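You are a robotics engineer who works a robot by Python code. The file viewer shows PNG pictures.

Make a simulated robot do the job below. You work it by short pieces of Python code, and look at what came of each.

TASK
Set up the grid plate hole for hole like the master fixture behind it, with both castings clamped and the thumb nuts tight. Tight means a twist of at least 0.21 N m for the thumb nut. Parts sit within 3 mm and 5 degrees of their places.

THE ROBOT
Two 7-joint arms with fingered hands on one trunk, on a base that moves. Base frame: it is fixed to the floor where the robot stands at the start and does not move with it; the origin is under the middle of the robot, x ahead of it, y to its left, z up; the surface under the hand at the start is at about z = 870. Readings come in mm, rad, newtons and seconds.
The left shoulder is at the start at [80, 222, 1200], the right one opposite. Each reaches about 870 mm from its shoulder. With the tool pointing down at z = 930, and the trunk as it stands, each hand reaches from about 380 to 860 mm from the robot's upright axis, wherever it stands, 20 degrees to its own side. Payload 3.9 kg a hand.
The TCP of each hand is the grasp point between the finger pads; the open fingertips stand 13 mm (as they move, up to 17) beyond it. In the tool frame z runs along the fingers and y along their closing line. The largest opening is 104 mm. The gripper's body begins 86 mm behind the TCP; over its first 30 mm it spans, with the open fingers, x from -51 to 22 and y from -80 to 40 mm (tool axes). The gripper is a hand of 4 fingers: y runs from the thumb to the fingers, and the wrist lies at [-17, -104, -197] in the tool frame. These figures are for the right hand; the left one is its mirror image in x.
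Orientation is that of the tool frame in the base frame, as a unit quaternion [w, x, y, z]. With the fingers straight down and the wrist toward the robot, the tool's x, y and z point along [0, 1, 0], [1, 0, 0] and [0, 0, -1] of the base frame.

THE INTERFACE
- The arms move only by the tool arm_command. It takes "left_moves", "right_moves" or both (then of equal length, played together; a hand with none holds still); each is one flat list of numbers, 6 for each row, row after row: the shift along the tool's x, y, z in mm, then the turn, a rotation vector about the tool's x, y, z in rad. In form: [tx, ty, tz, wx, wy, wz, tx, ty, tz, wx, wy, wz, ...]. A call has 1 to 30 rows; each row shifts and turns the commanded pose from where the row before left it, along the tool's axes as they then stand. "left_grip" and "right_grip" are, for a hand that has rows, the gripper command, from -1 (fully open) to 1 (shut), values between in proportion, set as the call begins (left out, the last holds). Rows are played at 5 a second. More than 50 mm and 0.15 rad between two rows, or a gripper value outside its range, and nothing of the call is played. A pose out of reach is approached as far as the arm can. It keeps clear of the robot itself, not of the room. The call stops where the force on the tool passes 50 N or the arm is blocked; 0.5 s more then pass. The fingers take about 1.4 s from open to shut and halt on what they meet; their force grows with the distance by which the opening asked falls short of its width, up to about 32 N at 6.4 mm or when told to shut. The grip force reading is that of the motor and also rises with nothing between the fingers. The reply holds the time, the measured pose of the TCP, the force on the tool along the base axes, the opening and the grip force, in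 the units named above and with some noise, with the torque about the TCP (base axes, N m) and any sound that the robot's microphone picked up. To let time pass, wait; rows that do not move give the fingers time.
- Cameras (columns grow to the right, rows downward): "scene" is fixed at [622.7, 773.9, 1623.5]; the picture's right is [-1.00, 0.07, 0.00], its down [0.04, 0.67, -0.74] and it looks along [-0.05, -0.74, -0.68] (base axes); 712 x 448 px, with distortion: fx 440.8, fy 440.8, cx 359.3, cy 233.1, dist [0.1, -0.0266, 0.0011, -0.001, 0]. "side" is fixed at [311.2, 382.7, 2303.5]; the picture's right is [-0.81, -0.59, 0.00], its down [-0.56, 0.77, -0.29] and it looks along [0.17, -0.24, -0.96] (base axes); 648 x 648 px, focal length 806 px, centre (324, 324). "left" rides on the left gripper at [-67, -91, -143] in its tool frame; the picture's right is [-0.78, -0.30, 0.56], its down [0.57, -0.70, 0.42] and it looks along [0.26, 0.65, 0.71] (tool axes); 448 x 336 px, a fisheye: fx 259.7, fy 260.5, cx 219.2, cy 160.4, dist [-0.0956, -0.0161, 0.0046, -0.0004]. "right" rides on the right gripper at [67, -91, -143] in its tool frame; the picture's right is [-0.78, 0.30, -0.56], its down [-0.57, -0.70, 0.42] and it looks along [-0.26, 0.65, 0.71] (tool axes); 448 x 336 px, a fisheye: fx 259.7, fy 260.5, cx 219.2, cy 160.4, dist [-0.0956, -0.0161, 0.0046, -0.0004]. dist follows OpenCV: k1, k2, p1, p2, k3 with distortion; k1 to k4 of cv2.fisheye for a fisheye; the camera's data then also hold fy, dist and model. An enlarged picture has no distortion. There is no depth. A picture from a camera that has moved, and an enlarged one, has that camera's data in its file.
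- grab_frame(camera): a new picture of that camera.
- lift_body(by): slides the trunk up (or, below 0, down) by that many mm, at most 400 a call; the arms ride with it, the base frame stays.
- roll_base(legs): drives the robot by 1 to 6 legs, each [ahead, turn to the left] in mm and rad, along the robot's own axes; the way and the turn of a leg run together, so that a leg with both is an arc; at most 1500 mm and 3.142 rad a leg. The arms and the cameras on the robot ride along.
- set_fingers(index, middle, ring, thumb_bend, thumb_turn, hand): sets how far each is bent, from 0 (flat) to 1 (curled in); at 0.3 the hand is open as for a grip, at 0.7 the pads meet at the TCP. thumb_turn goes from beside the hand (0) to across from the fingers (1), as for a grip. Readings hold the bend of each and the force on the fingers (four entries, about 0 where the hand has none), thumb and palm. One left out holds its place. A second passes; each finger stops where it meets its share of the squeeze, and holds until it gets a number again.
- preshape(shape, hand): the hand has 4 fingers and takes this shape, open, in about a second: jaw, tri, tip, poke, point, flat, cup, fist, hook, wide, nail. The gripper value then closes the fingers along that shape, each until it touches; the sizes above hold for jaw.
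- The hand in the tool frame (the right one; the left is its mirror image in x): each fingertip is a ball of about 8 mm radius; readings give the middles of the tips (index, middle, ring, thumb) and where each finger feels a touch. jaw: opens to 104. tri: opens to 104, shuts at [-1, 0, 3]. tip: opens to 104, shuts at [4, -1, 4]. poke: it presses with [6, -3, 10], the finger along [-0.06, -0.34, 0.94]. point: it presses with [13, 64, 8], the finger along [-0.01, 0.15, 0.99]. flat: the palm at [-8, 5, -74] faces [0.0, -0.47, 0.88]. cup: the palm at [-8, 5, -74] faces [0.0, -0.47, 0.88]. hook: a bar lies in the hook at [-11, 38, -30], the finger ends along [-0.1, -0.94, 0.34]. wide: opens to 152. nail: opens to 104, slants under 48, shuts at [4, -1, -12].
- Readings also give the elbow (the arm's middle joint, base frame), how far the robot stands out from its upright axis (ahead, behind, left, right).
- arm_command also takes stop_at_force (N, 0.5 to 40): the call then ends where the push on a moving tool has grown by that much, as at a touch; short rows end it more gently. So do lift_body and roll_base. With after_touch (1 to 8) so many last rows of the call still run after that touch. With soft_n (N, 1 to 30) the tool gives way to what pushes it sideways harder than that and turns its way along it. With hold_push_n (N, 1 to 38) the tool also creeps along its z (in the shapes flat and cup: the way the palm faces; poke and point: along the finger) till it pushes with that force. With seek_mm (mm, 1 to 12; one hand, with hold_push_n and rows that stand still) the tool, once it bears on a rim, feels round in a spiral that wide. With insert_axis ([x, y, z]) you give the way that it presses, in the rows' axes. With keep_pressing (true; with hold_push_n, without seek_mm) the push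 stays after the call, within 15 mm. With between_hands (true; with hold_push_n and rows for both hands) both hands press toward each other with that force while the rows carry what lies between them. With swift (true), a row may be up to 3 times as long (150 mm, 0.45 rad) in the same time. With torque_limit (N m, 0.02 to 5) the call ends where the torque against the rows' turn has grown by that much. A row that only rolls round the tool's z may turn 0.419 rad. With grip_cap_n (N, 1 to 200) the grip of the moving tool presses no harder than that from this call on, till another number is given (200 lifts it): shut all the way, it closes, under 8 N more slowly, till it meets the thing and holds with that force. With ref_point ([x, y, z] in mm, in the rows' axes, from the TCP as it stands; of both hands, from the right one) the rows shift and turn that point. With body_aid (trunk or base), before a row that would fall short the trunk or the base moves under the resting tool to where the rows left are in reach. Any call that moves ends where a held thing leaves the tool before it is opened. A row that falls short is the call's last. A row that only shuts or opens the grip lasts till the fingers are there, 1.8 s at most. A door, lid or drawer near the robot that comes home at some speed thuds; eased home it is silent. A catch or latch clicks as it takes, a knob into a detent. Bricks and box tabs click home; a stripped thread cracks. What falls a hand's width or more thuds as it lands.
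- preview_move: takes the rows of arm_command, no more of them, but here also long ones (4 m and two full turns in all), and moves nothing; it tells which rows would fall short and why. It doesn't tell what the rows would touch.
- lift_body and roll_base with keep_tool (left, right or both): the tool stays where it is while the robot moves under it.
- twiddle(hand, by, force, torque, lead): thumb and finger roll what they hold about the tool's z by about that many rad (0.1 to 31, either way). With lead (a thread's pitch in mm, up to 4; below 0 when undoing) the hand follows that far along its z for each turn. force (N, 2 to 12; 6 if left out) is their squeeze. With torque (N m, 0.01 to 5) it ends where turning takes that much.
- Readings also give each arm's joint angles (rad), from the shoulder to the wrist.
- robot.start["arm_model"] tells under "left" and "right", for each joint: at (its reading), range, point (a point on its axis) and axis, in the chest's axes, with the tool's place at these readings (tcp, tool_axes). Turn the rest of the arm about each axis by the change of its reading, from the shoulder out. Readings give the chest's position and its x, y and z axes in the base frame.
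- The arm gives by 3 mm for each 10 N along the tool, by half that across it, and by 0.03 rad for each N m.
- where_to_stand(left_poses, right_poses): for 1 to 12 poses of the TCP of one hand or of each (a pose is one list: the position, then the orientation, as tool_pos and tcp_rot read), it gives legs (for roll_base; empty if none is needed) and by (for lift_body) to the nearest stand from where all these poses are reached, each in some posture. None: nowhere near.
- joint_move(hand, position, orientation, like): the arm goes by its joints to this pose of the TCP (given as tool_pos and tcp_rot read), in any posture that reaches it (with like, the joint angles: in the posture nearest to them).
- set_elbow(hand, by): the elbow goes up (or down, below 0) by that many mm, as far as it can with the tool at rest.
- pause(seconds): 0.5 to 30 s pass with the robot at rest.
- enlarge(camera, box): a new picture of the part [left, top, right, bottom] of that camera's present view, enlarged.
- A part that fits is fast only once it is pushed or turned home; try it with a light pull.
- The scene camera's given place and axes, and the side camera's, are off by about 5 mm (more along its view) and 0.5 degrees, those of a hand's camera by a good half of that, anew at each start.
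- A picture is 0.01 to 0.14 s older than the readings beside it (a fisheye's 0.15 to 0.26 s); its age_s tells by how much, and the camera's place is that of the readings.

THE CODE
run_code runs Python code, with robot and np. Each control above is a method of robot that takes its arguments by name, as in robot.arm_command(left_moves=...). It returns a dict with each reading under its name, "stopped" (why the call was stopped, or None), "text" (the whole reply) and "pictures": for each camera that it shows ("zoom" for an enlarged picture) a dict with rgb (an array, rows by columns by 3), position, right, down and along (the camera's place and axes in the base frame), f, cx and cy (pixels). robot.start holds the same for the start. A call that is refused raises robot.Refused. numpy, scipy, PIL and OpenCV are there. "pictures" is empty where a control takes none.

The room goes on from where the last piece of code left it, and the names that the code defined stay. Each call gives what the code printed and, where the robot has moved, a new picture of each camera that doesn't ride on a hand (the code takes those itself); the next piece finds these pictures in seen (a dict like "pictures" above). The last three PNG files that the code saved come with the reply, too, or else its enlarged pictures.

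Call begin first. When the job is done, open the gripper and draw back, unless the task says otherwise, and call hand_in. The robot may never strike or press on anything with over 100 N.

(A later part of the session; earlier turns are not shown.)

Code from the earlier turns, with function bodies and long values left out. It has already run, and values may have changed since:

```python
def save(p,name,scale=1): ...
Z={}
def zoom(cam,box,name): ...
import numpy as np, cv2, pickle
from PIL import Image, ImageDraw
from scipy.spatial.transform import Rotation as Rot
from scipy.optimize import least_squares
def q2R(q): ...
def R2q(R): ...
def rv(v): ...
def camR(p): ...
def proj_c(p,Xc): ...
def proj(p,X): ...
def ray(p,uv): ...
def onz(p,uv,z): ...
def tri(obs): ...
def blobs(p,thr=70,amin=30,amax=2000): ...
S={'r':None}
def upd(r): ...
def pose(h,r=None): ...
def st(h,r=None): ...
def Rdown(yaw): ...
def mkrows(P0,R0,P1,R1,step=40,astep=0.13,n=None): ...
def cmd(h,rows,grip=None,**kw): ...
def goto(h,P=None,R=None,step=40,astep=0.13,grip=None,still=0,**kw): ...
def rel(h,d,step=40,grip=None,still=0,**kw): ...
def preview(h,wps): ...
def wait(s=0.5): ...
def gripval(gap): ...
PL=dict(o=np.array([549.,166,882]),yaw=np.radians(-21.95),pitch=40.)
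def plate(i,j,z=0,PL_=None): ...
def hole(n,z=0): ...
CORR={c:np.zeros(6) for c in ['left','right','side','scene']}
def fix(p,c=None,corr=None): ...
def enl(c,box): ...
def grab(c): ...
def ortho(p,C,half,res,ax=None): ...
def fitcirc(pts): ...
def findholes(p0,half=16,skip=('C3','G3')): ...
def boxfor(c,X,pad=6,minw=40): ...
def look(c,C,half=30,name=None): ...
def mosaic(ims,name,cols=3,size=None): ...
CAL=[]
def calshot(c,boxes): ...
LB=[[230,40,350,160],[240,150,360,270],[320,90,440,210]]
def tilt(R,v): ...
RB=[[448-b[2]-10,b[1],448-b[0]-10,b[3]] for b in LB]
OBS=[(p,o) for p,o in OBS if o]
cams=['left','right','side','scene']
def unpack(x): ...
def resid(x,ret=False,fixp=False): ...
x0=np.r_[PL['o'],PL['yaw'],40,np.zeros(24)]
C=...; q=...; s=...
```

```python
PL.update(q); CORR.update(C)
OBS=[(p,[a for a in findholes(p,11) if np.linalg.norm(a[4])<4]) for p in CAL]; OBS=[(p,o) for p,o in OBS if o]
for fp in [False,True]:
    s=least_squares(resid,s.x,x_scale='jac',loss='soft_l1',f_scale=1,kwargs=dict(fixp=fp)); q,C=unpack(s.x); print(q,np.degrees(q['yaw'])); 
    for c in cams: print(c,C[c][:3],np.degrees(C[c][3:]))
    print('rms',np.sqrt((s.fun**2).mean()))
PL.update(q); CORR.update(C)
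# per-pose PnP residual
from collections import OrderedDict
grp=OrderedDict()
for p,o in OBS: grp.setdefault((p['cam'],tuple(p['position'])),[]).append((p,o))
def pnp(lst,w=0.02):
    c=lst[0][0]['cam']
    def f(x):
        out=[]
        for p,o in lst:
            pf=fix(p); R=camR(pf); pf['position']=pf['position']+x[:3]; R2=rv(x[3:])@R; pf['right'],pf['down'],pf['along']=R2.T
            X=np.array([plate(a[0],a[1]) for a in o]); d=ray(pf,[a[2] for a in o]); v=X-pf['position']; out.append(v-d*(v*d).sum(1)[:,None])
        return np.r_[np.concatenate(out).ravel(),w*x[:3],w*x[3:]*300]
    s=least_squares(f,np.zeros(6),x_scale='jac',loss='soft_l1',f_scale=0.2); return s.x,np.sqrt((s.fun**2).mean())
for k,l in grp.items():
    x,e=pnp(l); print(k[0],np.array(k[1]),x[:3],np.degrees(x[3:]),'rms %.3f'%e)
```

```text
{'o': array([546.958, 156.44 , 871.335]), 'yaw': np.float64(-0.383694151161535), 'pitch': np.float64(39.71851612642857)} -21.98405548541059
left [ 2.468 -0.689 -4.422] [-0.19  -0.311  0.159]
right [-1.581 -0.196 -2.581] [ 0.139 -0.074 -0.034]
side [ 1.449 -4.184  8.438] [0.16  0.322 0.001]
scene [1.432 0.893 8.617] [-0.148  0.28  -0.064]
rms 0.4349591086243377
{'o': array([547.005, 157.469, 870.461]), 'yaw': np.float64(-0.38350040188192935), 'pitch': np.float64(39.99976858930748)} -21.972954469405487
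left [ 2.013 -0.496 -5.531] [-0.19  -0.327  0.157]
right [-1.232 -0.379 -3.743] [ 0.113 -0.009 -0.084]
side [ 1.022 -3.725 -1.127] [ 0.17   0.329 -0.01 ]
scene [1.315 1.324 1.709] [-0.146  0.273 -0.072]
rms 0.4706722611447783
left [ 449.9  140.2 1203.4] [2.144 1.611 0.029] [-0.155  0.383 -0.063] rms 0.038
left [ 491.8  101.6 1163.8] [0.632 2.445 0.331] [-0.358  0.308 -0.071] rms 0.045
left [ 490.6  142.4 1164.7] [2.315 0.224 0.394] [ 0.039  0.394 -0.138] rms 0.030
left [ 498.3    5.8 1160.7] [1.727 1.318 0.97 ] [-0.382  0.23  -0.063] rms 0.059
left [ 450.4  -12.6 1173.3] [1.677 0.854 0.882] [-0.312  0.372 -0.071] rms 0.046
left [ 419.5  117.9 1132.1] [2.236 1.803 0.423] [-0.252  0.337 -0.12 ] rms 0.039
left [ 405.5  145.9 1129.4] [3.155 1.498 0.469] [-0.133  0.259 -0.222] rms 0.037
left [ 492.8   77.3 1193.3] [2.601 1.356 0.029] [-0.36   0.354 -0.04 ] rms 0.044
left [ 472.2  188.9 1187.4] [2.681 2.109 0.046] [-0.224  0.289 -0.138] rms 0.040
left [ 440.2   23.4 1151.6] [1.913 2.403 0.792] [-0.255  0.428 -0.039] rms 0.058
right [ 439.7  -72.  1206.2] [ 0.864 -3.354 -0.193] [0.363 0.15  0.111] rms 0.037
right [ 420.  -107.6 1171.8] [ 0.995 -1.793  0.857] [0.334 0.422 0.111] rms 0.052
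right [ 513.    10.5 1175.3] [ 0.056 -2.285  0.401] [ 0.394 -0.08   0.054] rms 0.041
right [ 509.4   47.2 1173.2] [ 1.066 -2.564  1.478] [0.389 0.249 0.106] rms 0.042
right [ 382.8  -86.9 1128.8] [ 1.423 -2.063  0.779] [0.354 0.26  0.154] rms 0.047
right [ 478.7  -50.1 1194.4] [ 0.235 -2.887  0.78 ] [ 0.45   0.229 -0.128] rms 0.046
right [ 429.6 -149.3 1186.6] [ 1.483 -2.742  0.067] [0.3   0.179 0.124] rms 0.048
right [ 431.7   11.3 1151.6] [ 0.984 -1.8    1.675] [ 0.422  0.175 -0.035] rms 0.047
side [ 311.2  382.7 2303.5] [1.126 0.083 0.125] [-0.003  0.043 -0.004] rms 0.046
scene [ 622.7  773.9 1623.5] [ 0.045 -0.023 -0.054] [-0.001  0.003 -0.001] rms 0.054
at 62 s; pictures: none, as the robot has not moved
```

```python
lib4=r'''
PIV=np.array([560.,0,950])
ARM={'left':np.zeros(6),'right':np.zeros(6)}
def toW(h,P,R=None,a=None):
    a=ARM[h] if a is None else a; Q=rv(a[3:]); Pw=(np.array(P,float)-PIV)@Q.T+PIV+a[:3]
    return Pw if R is None else (Pw,Q@R)
def toA(h,P,R=None):
    a=ARM[h]; Q=rv(a[3:]); Pa=(np.array(P,float)-PIV-a[:3])@Q+PIV
    return Pa if R is None else (Pa,Q.T@R)
def fix(p,c=None,corr=None,arm=None):
    if p.get('fixed'): return p
    c=c or p['cam']; x=CORR[c] if corr is None else corr
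    R=camR(p); q=dict(p); P=p['position']+R@x[:3]; R2=R@rv(x[3:6])
    if c in ARM: P,R2=toW(c,P,R2,arm)
    q['position']=P; q['right'],q['down'],q['along']=R2.T; q['fixed']=True; return q
def _tag(p,c):
    p=dict(p); p['cam']=c
    if c in ('left','right'): p['tool']=pose(c); p['tips']=np.array(S['r'][c+'_fingertips']); p['q']=np.array(S['r'][c+'_joint angles']); p['chest']=np.array(S['r']['chest position'])
    return p
def enl(c,box): return _tag(robot.enlarge(camera=c,box=[float(b) for b in box])['pictures']['zoom'],c)
def grab(c): return _tag(robot.grab_frame(camera=c)['pictures'][c],c)
def wpose(h): return toW(h,*pose(h))
def wgo(h,P=None,R=None,**kw):
    P0,R0=wpose(h); P=P0 if P is None else P; R=R0 if R is None else R
    return goto(h,*toA(h,P,R),**kw)
'''
open('lib4.py','w').write(lib4); exec(lib4)
def unpack2(x): return dict(o=x[:3],yaw=x[3],pitch=40.),{c:x[4+6*k:10+6*k] for k,c in enumerate(cams)},{'left':x[28:34],'right':x[34:40]}
def resid2(x,ret=False):
    q,C,A=unpack2(x); out=[]
    for p,o in OBS:
        pf=fix(p,corr=C[p['cam']],arm=A.get(p['cam'])); X=np.array([plate(a[0],a[1],0,q) for a in o]); d=ray(pf,[a[2] for a in o])
        v=X-pf['position']; e=v-d*(v*d).sum(1)[:,None]; out.append(e)
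    if ret: return out
    pri=np.concatenate([np.r_[C[c][:3]/(3 if c in cams[:2] else 6),C[c][3:]/(0.005 if c in cams[:2] else 0.009)] for c in cams]+[np.r_[A[h][:3]/3,A[h][3:]/0.008] for h in A])*1.0
    return np.r_[np.concatenate(out).ravel(),pri]
x0=np.r_[PL['o'],PL['yaw'],np.concatenate([CORR[c] for c in cams]),np.zeros(12)]
s=least_squares(resid2,x0,x_scale='jac'); q,C,A=unpack2(s.x); print(q,np.degrees(q['yaw']))
for c in cams: print(c,C[c][:3],np.degrees(C[c][3:]))
for c in A: print('arm',c,A[c][:3],np.degrees(A[c][3:]))
print('rms',np.sqrt((s.fun**2).mean()))
PL.update(q); CORR.update(C); ARM.update(A)
for k,l in grp.items():
    x,e=pnp(l); print(k[0],np.array(k[1]),x[:3],np.degrees(x[3:]),'rms %.3f'%e)
```

```text
{'o': array([547.127, 157.885, 870.279]), 'yaw': np.float64(-0.3840148911431969), 'pitch': 40.0} -22.00243253268092
left [ 3.739 -1.353 -6.174] [-0.231 -0.446  0.371]
right [-2.191 -2.753 -3.935] [-0.064  0.089 -0.131]
side [ 1.257 -1.505 -0.785] [0.241 0.309 0.027]
scene [1.19  1.464 1.26 ] [-0.159  0.28  -0.046]
arm left [1.443 1.67  0.275] [-0.338  0.352 -0.003]
arm right [-1.071 -1.275 -0.09 ] [0.333 0.012 0.083]
rms 0.4082351353815859
left [ 449.9  140.2 1203.4] [ 0.291  0.623 -0.179] [-0.041  0.101 -0.011] rms 0.038
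left [ 491.8  101.6 1163.8] [-0.992  1.671  0.146] [-0.244  0.027 -0.018] rms 0.045
left [ 490.6  142.4 1164.7] [ 1.595 -1.728  0.475] [ 0.258  0.245 -0.086] rms 0.030
left [ 498.3    5.8 1160.7] [-1.337  0.817  0.276] [-0.258 -0.217 -0.009] rms 0.059
left [ 450.4  -12.6 1173.3] [ 0.169 -0.115 -0.223] [-0.187  0.121 -0.018] rms 0.045
left [ 419.5  117.9 1132.1] [ 0.433  1.428 -0.115] [-0.148  0.007 -0.068] rms 0.039
left [ 405.5  145.9 1129.4] [1.784 0.954 0.126] [-0.028 -0.008 -0.263] rms 0.037
left [ 492.8   77.3 1193.3] [ 0.877  0.34  -0.39 ] [-0.21   0.068  0.081] rms 0.043
left [ 472.2  188.9 1187.4] [ 0.995  1.049 -0.489] [-0.094  0.047 -0.086] rms 0.040
left [ 440.2   23.4 1151.6] [0.347 1.529 0.502] [-0.149  0.134  0.002] rms 0.058
right [ 439.7  -72.  1206.2] [-0.172 -1.467 -0.528] [ 0.138 -0.005  0.104] rms 0.036
right [ 420.  -107.6 1171.8] [ 1.62  -1.012  0.742] [0.178 0.389 0.107] rms 0.052
right [ 513.    10.5 1175.3] [-1.234  0.155 -0.373] [ 0.107 -0.259  0.046] rms 0.041
right [ 509.4   47.2 1173.2] [ 0.966 -1.623  0.475] [0.21  0.144 0.1  ] rms 0.042
right [ 382.8  -86.9 1128.8] [ 1.412 -1.142  0.103] [0.123 0.155 0.198] rms 0.047
right [ 478.7  -50.1 1194.4] [-0.18  -1.762  0.752] [ 0.295  0.124 -0.186] rms 0.046
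right [ 429.6 -149.3 1186.6] [ 1.002 -1.171 -0.575] [0.12  0.041 0.074] rms 0.047
right [ 431.7   11.3 1151.6] [ 0.825 -0.917  1.645] [ 0.241  0.113 -0.015] rms 0.046
side [ 311.2  382.7 2303.5] [ 2.575 -0.78   0.854] [ 0.034  0.102 -0.005] rms 0.046
scene [ 622.7  773.9 1623.5] [ 0.33  -0.058 -0.429] [-0.014  0.018 -0.008] rms 0.054
at 62 s; pictures: none, as the robot has not moved
```

```python
goto('left',[520,480,1150],Rdown(-10)); wait(0.5); st('left')
ps=fix(dict(robot.start['pictures']['side'],cam='side'))
print(onz(fix(dict(Z['tl_side'],cam='side')),[[364,28],[36,214],[251,606],[590,400]],870))
T1=look('side',[680,350,880],135,'a'); T2=look('scene',[680,350,880],130,'b')
p=look('left',toW('left',pose('left')[0]),45); pf=fix(p); P,R=wpose('left')
im=p['rgb'].copy()
def circ3(im,pf,C,r,col=(255,0,0),n=None):
    if n is None: n=C-pf['position']
    n=n/np.linalg.norm(n); a=np.cross(n,[0.3,0.5,0.1]); a/=np.linalg.norm(a); b=np.cross(n,a); t=np.linspace(0,2*np.pi,60)
    uv=proj(pf,C+r*(np.cos(t)[:,None]*a+np.sin(t)[:,None]*b))-0.5; cv2.polylines(im,[(uv*16).round().astype(np.int32)],True,col,1,cv2.LINE_AA,4)
for t in p['tips'][[0,3]]: circ3(im,pf,P+R@t,8)
Image.fromarray(im).resize((896,896)).save('c.png')
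```

```text
left t 63.4 P [ 521.6  477.1 1149.6] yaw -10.1 zax [ 0.004  0.001 -1.   ] F [-0.3, -0.9, -0.2] M [-0.06, 0.02, 0.02] gap 30.3 gf 0.1 ff [0.0, 0.0, 0.0, 0.1, 0.0, 0.0] stop None
[[827.816 123.522 870.   ]
 [915.651 340.027 870.   ]
 [652.102 447.054 870.   ]
 [564.277 229.954 870.   ]]
at 63 s; pictures: scene, side, a.png, b.png, c.png
```

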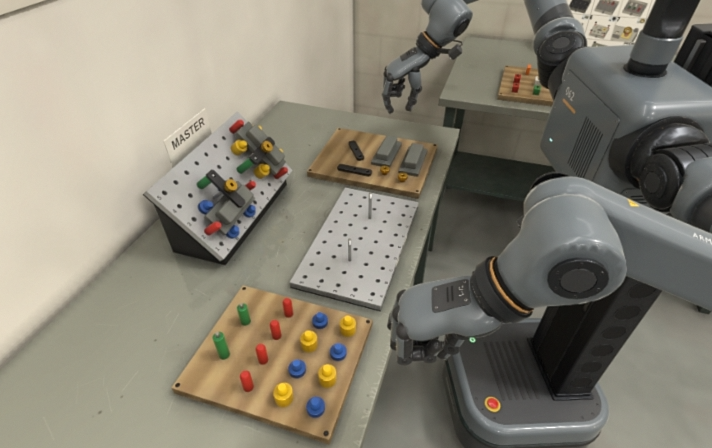

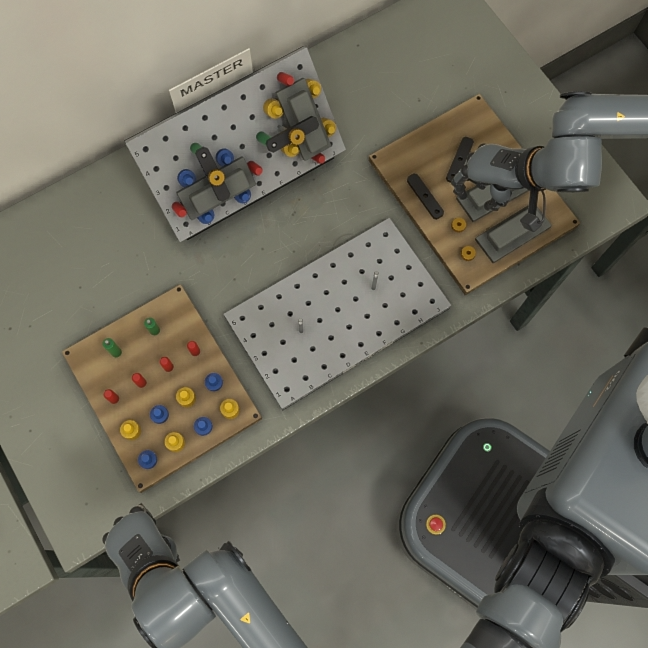

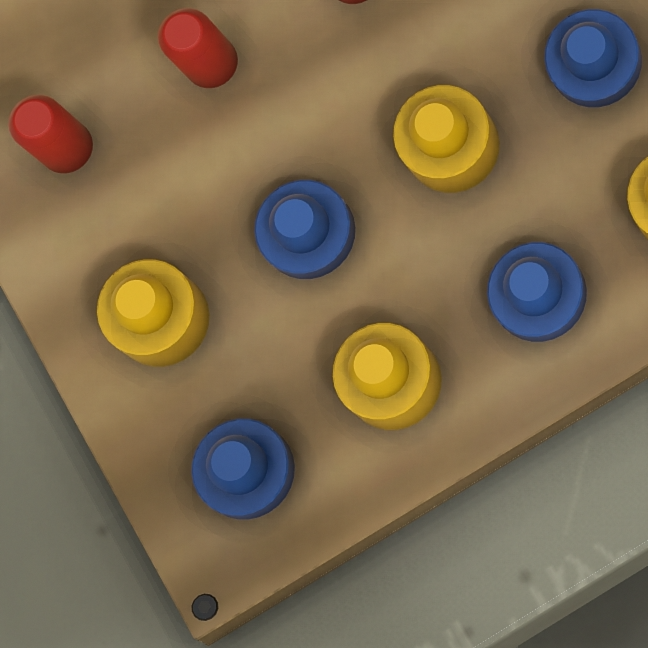

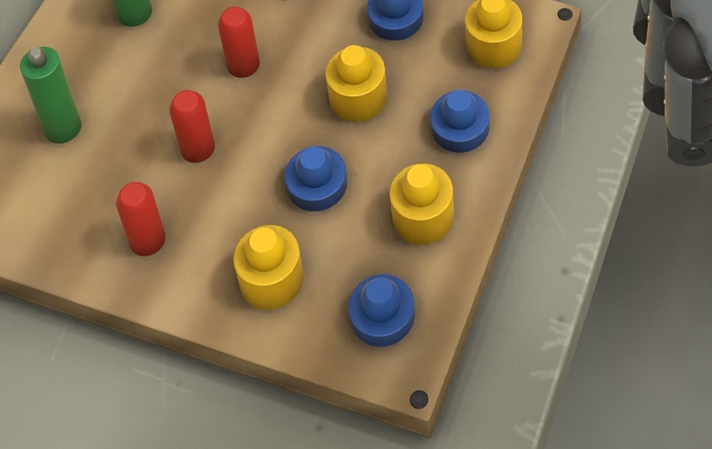

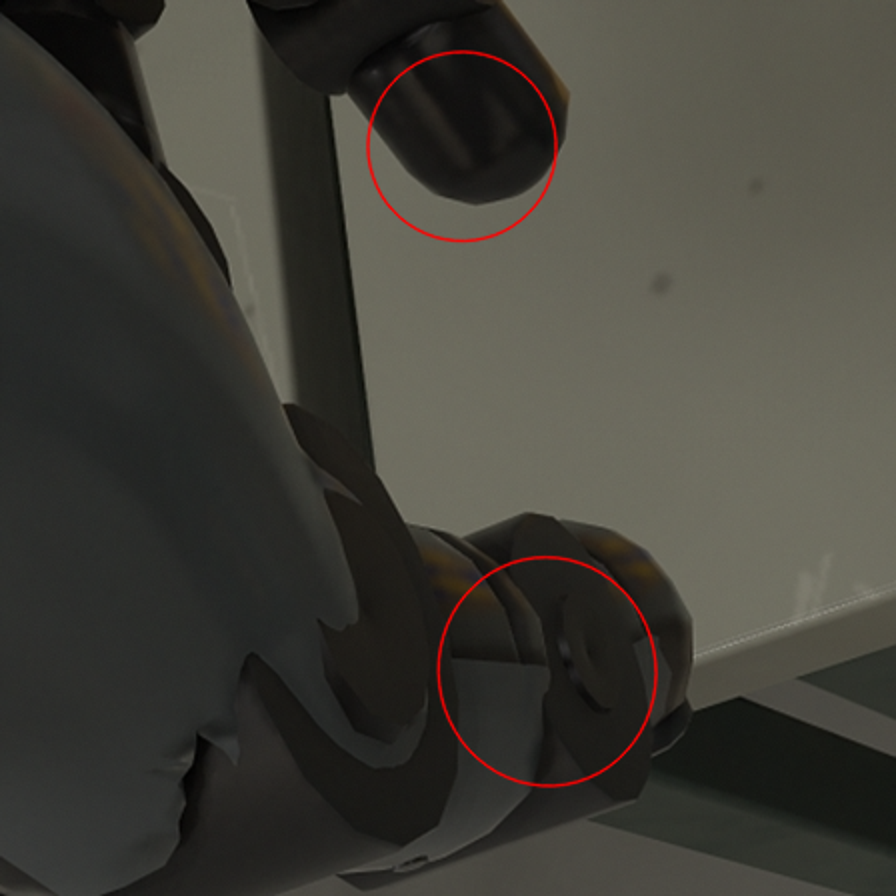

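```python
lib5=r'''
def colmask(rgb,col):
    f=cv2.GaussianBlur(rgb.astype(np.float32),(0,0),0.7); r,g,b=f[...,0],f[...,1],f[...,2]; s=r+g+b+12
    if col=='blue': v=(b-r)/s-0.09
    if col=='yellow': v=((r+g)/2-b)/s-0.30
    if col=='red': v=(r-g)/s-0.21
    if col=='green': v=(g-r)/s-0.075
    return v
def edgepts(p,col,near,dark=None,maxpts=160):
    v=colmask(p['rgb'],col); m=(v>0).astype(np.uint8); m=cv2.morphologyEx(m,cv2.MORPH_OPEN,np.ones((3,3)))
    n,l,stt,c=cv2.connectedComponentsWithStats(m); uv=proj(fix(p),near)[0]
    ys,xs=np.nonzero(m); ok=stt[l[ys,xs],4]>150; ys,xs=ys[ok],xs[ok]; k=np.argmin((xs-uv[0])**2+(ys-uv[1])**2); m=(l==l[ys[k],xs[k]]).astype(np.uint8)
    m2=cv2.resize(cv2.GaussianBlur(m.astype(np.float32),(0,0),0.8),None,fx=3,fy=3,interpolation=cv2.INTER_LINEAR)>0.5
    cs,_=cv2.findContours(m2.astype(np.uint8),cv2.RETR_EXTERNAL,cv2.CHAIN_APPROX_NONE); c=max(cs,key=len)[:,0].astype(float)
    c=(c+0.5)/3; h,w=m.shape; ok=(c[:,0]>2)&(c[:,0]<w-2)&(c[:,1]>2)&(c[:,1]<h-2); c=c[ok]
    return c[::max(1,len(c)//maxpts)]
def sdf_poly(r,z,prof):
    # prof: list of (r,z) from the axis at the bottom to the axis at the top
    P=np.array(prof,float); d=np.full(r.shape,1e9); ins=np.zeros(r.shape,bool)
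    for a,b in zip(P[:-1],P[1:]):
        e=b-a; L=e@e
        if L<1e-9: continue
        t=np.clip(((r-a[0])*e[0]+(z-a[1])*e[1])/L,0,1); d=np.minimum(d,np.hypot(r-a[0]-t*e[0],z-a[1]-t*e[1]))
        if abs(e[1])>1e-9:
            c=((a[1]<=z)!=(b[1]<=z))&(r<a[0]+(z-a[1])*e[0]/e[1]); ins^=c
    return np.where(ins,-d,d)
def raysd(o,d,C,ax,prof):
    P=np.array(prof); mid=C+ax*(P[:,1].min()+P[:,1].max())/2; rad=np.hypot(P[:,0].max(),np.ptp(P[:,1])/2)+3
    t0=d@(mid-o); t=t0[:,None]+np.linspace(-rad,rad,70)[None]; dt=2*rad/69
    for it in range(3):
        X=o+d[:,None]*t[...,None]-C; z=X@ax; r=np.sqrt(np.maximum((X*X).sum(-1)-z*z,0)); s=sdf_poly(r,z,prof)
        k=s.argmin(1); tb=t[np.arange(len(k)),k]; t=tb[:,None]+np.linspace(-dt,dt,11)[None]; dt/=5
    return s.min(1)
def drawrev(im,pf,C,ax,prof,col=(0,255,255)):
    for r,z in prof:
        if r>0: circ3(im,pf,C+ax*z,r,col,ax)
def circ3(im,pf,C,r,col=(255,0,0),n=None):
    if n is None: n=C-pf['position']
    n=n/np.linalg.norm(n); a=np.cross(n,[0.3,0.5,0.1]); a/=np.linalg.norm(a); b=np.cross(n,a); t=np.linspace(0,2*np.pi,60)
    uv=proj(pf,C+r*(np.cos(t)[:,None]*a+np.sin(t)[:,None]*b))-0.5; cv2.polylines(im,[(uv*16).round().astype(np.int32)],True,col,1,cv2.LINE_AA,4)
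UP=np.array([0,0,1.])
'''
open('lib5.py','w').write(lib5); exec(lib5)
a=fix(dict(Z['tl_side'],cam='side')); b=fix(dict(Z['tl_scene'],cam='scene'))
for u,v in zip([[364.5,28],[36,214.5],[251.5,606],[590.5,400]],[[270,37.5],[101,288.5],[491,419],[602,127]]): print('screw',tri([(a,u),(b,v)]))
tops={'g_s':([276.5,123],[263.5,80]),'g_t':([153,183],[201,157]),'r1':([403,190],[385,70]),'r2':([322,238],[351,129]),'r3':([240,285],[315,192]),'r4':([157,333],[275,262]),
'b1':([464,292],[472,108]),'y1':([380,336],[441,158]),'b2':([302,388],[412,236]),'y2':([212,434],[373,297]),'y3':([511,370],[546,119]),'y4':([346,472],[492,250]),'b4':([267,524],[461,338])}
TP={}
for k,(u,v) in tops.items():
    X,e=tri([(a,u),(b,v)]); TP[k]=X; print(k,X,e)
TP['b3']=onz(b,[522,192],TP['b1'][2])[0]; print(TP['b3'])
ims=[look('scene',TP[k]-[0,0,15],40) for k in ['b4','y2','r4','g_t']]
mosaic(ims,'a',2)
```

```text
screw (array([827.201, 123.494, 870.836]), [0.053176188084477286, 0.053176188084434965])
screw (array([915.117, 340.292, 870.464]), [0.11447027349073222, 0.11447027349095636])
screw (array([651.375, 446.905, 871.169]), [0.21787062479100092, 0.21787062479091673])
screw (array([563.556, 230.007, 871.1  ]), [0.29739901952387404, 0.29739901952382813])
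g_s [811.645 212.65  926.876] [0.020640068059805342, 0.020640068059625052]
g_t [842.337 286.557 939.734] [0.2125238530855706, 0.21252385308535127]
r1 [725.843 199.12  914.985] [0.7733157377041515, 0.773315737704188]
r2 [747.164 251.206 914.297] [0.338135700417326, 0.33813570041734403]
r3 [768.042 302.784 915.071] [0.4922406645803569, 0.49224066458007826]
r4 [789.105 354.44  915.166] [0.499069849913005, 0.4990698499129243]
b1 [661.338 225.185 897.038] [0.39387568178406057, 0.3938756817842558]
y1 [682.359 277.266 909.853] [0.07029442705437709, 0.070294427054443]
b2 [703.21  328.786 895.223] [0.9672485090004592, 0.9672485090001803]
y2 [724.327 381.741 912.189] [0.528872385234461, 0.5288723852344166]
y3 [606.531 247.352 908.358] [0.1038794664669582, 0.10387946646695286]
y4 [647.251 352.557 910.477] [0.09556443715532369, 0.09556443715534517]
b4 [669.061 403.749 893.798] [0.4090533120442065, 0.40905331204415196]
[626.083 300.56  897.038]
at 63 s; pictures: a.png
```

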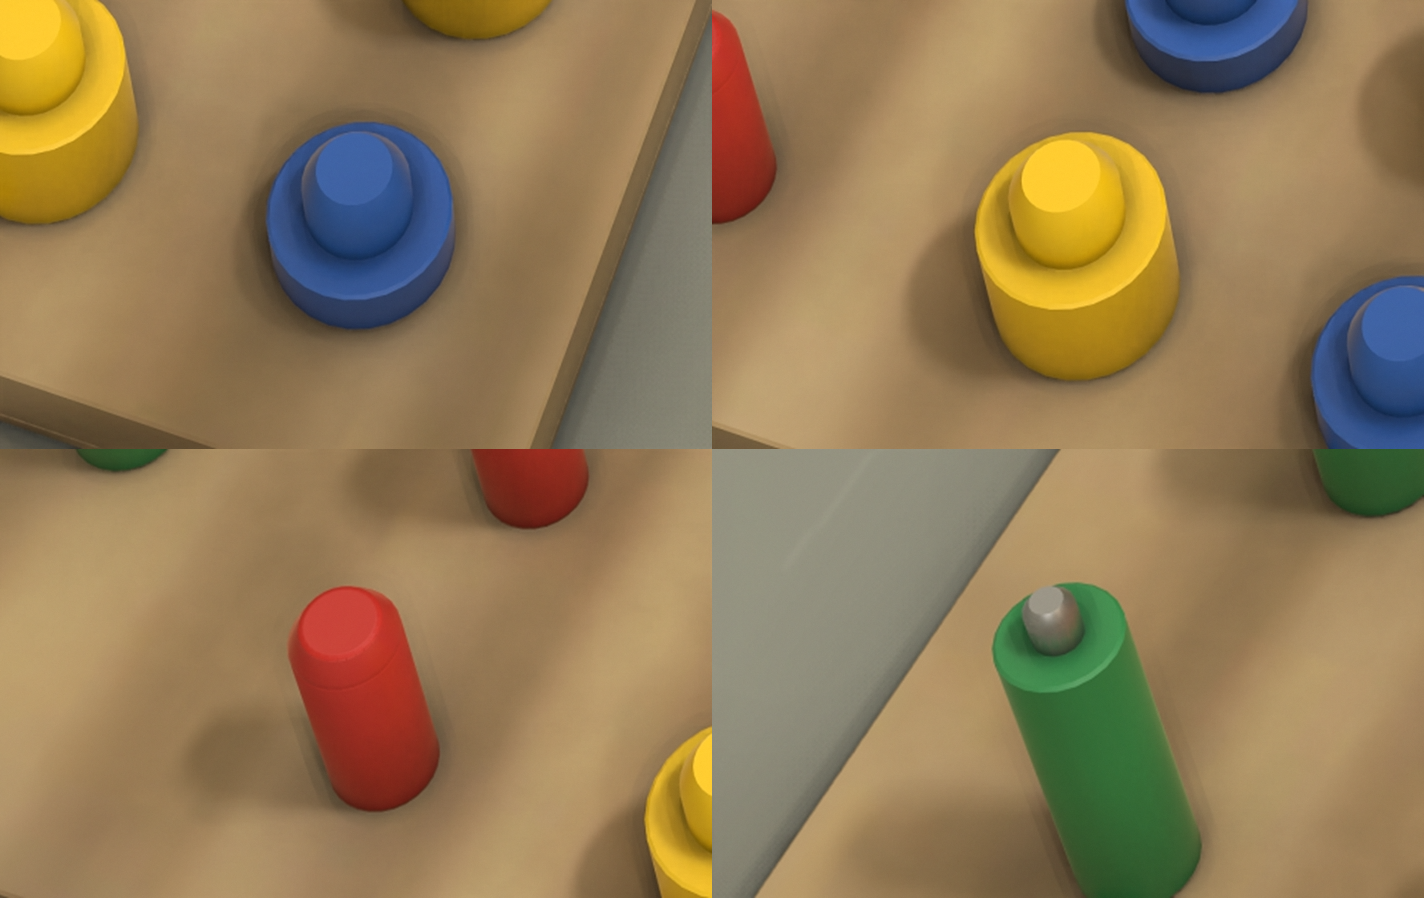

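```python
ZT=870.3
COL={'b':'blue','y':'yellow','r':'red','g':'green'}
TV={k:[look(c,np.r_[TP[k][:2],(TP[k][2]+ZT)/2],45) for c in ['side','scene']] for k in TP}
def prof_of(k,d):
    if k[0] in 'by': R,h,H=d; return [(0,0),(R,0),(R,h),(9,h),(9,H-6),(6,H),(0,H)]
    if k[0]=='r': R,h,H=d; return [(0,0),(R,0),(R,h),(6,H),(0,H)]
    R,h,H=d; return [(0,0),(R,0),(R,h),(0,h)]
D0={'b':[16,10,26],'y':[16,25,40],'r':[9,38,45],'g':[9,50,0]}
POS={};DIM={}
for k in TP:
    E=[]
    for p in TV[k]:
        pf=fix(p); e=edgepts(p,COL[k[0]],np.r_[TP[k][:2],ZT+10]); E.append((pf['position'],ray(pf,e)))
    d0=np.array(D0[k[0]],float)
    if k=='g_t': d0[1]=63
    f=lambda x: np.r_[np.concatenate([raysd(o,d,np.r_[x[:2],ZT],UP,prof_of(k,x[2:])) for o,d in E]),0.05*(x[2:]-d0)]
    s=least_squares(f,np.r_[TP[k][:2],d0],loss='soft_l1',f_scale=0.15,diff_step=None,x_scale=1,max_nfev=30)
    POS[k]=np.r_[s.x[:2],ZT]; DIM[k]=s.x[2:]; print(k,s.x,'med',np.median(np.abs(s.fun)).round(3))
ims=[]
for k in ['b4','y2','r4','g_s']:
    p=TV[k][1]; im=p['rgb'].copy(); drawrev(im,fix(p),POS[k],UP,prof_of(k,DIM[k])); ims.append(im)
mosaic(ims,'a',2)
```

```text
g_s [812.345 212.307   9.557  48.179   0.   ] med 0.169
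g_t [842.37  286.56    9.52   62.296   0.   ] med 0.139
r1 [726.202 199.691   9.1    39.888  46.194] med 0.101
r2 [747.15  251.647   9.092  40.273  46.379] med 0.107
r3 [768.156 303.569   9.104  40.213  46.418] med 0.106
r4 [789.15  355.489   9.099  40.323  46.33 ] med 0.079
b1 [661.618 225.595  15.414  12.362  26.756] med 0.21
y1 [682.426 277.732  15.496  26.322  40.687] med 0.178
b2 [703.686 329.692  15.403  12.55   27.389] med 0.269
y2 [724.457 381.71   15.454  26.701  42.744] med 0.19
y3 [605.714 248.364  15.551  26.129  40.701] med 0.171
y4 [647.711 352.22   15.544  26.25   41.455] med 0.206
b4 [668.742 404.292  15.546  12.813  28.939] med 0.178
b3 [626.765 300.227  15.586  12.363  26.936] med 0.163
at 63 s; pictures: a.png
```

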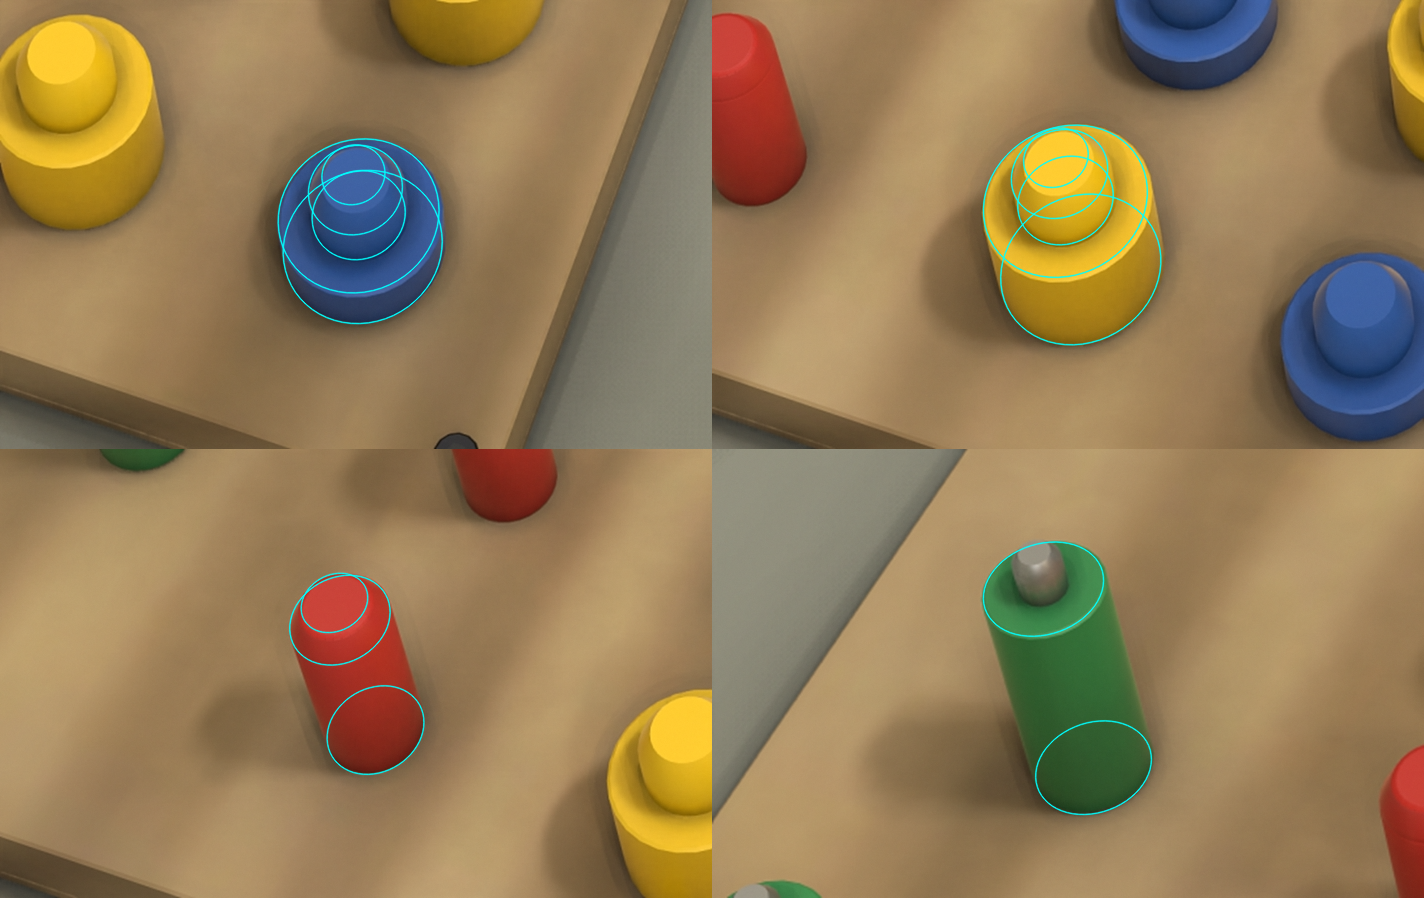

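```python
a=fix(dict(Z['m_side'],cam='side')); b=fix(dict(Z['m_scene'],cam='scene'))
ha={'A5':[83,321.5],'B5':[136.5,293],'C5':[190,264.5],'D5':[242.5,236.5],'E5':[294.5,209],'F5':[346.5,181.5],'G5':[398,153.5],'J5':[499.5,100],'A4':[111,375],'A3':[138.5,426],'A1':[191.5,524.5],'F1':[438,387.5],'G1':[486.5,361.5],'E1':[390,414.5],'E3':[344,314],'F4':[370.5,235]}
hb={'A5':[210,245.5],'B5':[239,218],'C5':[266.5,192],'D5':[293,168],'E5':[318,144],'F5':[341,122],'G5':[363.5,101],'A4':[248,280],'A3':[285,314.5],'A1':[355,379],'F1':[461.5,245],'G1':[480,222.5]}
def gij(n): return np.array(['ABCDEFGHJ'.index(n[0])*40.,(int(n[1])-1)*40.,0])
def mW(x,l): return x[:3]+np.atleast_2d(l)@rv(x[3:]).T
f=lambda x: np.concatenate([(proj(p,mW(x,[gij(n) for n in h]))-np.array(list(h.values()))).ravel() for p,h in [(a,ha),(b,hb)]])
R0=np.c_[plate(1,0)-plate(0,0),plate(0,1)-plate(0,0),[0,0,40]]/40@rv([0.6,0,0])
s=least_squares(f,np.r_[800,50,900,Rot.from_matrix(R0).as_rotvec()]); MX=s.x; print(MX,np.abs(s.fun).max(), np.degrees(np.arccos(rv(MX[3:])[2,2])))
PROF={'b':[(0,0),(15.7,0),(15.7,12),(9,12),(9,20),(6,26),(0,26)],'y':[(0,0),(15.7,0),(15.7,26),(9,26),(9,34),(6,40),(0,40)],'r':[(0,0),(9,0),(9,40),(6,46),(0,46)],
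 'gs':[(0,0),(9.7,0),(9.7,48),(0,48)],'gt':[(0,0),(9.7,0),(9.7,62),(0,62)]}
LAY={'B1':'b','D1':'b','B3':'b','D3':'b','A2':'r','E2':'r','C4':'gs','G2':'y','G4':'y','J2':'y','J4':'y','H1':'r','H5':'r','F3':'gt'}
MV=[look(c,mW(MX,gij(n)+[0,0,25])[0],95) for c in ['side','scene'] for n in ['C2','H3']]
ims=[]
for p in MV:
    im=p['rgb'].copy()
    for n,k in LAY.items(): drawrev(im,fix(p),mW(MX,gij(n))[0],rv(MX[3:])[:,2],PROF[k])
    ims.append(im)
mosaic(ims,'a',2)
RV=[look(c,[500,-330,885],130) for c in ['side','scene']]
```

```text
[883.156  21.848 913.418   0.547  -0.812  -1.824] 0.6687390364934913 47.981885176526006
at 63 s; pictures: a.png
```

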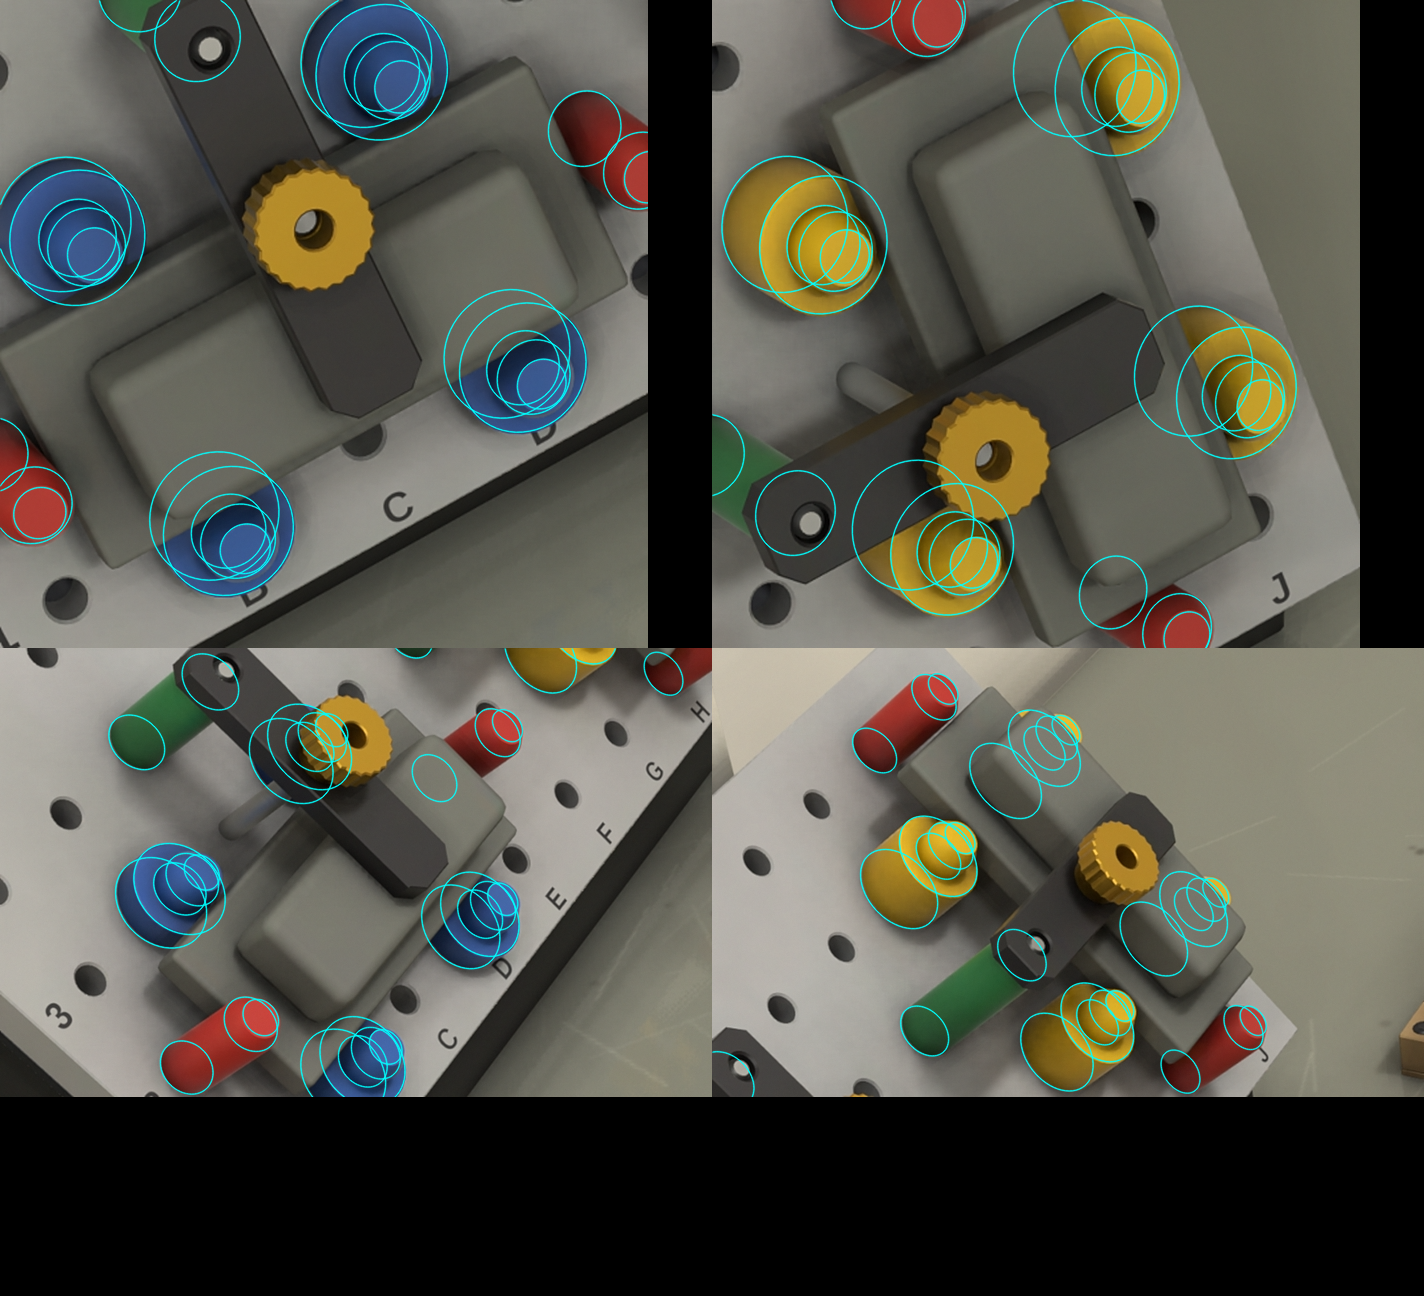

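```python
goto('right',[330,-420,1150],Rdown(-10)); wait(0.5); st('right')
RV=[look(c,[470,-350,885],150) for c in ['side','scene']]
o,_=ortho(fix(RV[0]),[470,-350,870.3],170,0.35); Image.fromarray(o).save('a.png')
CV=[look(c,[400,-365,885],95) for c in ['side','scene']]
save(CV[0],'b.png',1.5); save(CV[1],'c.png',2)
```

```text
right t 65.8 P [ 364.5 -370.8 1136.2] yaw -7.2 zax [-0.002 -0.001 -1.   ] F [-1.0, -0.5, -0.2] M [0.01, -0.02, 0.0] gap 27.9 gf 0.0 ff [0.1, 0.1, 0.0, 0.0, 0.0, 0.1] stop None
at 66 s; pictures: scene, side, a.png, b.png, c.png
```

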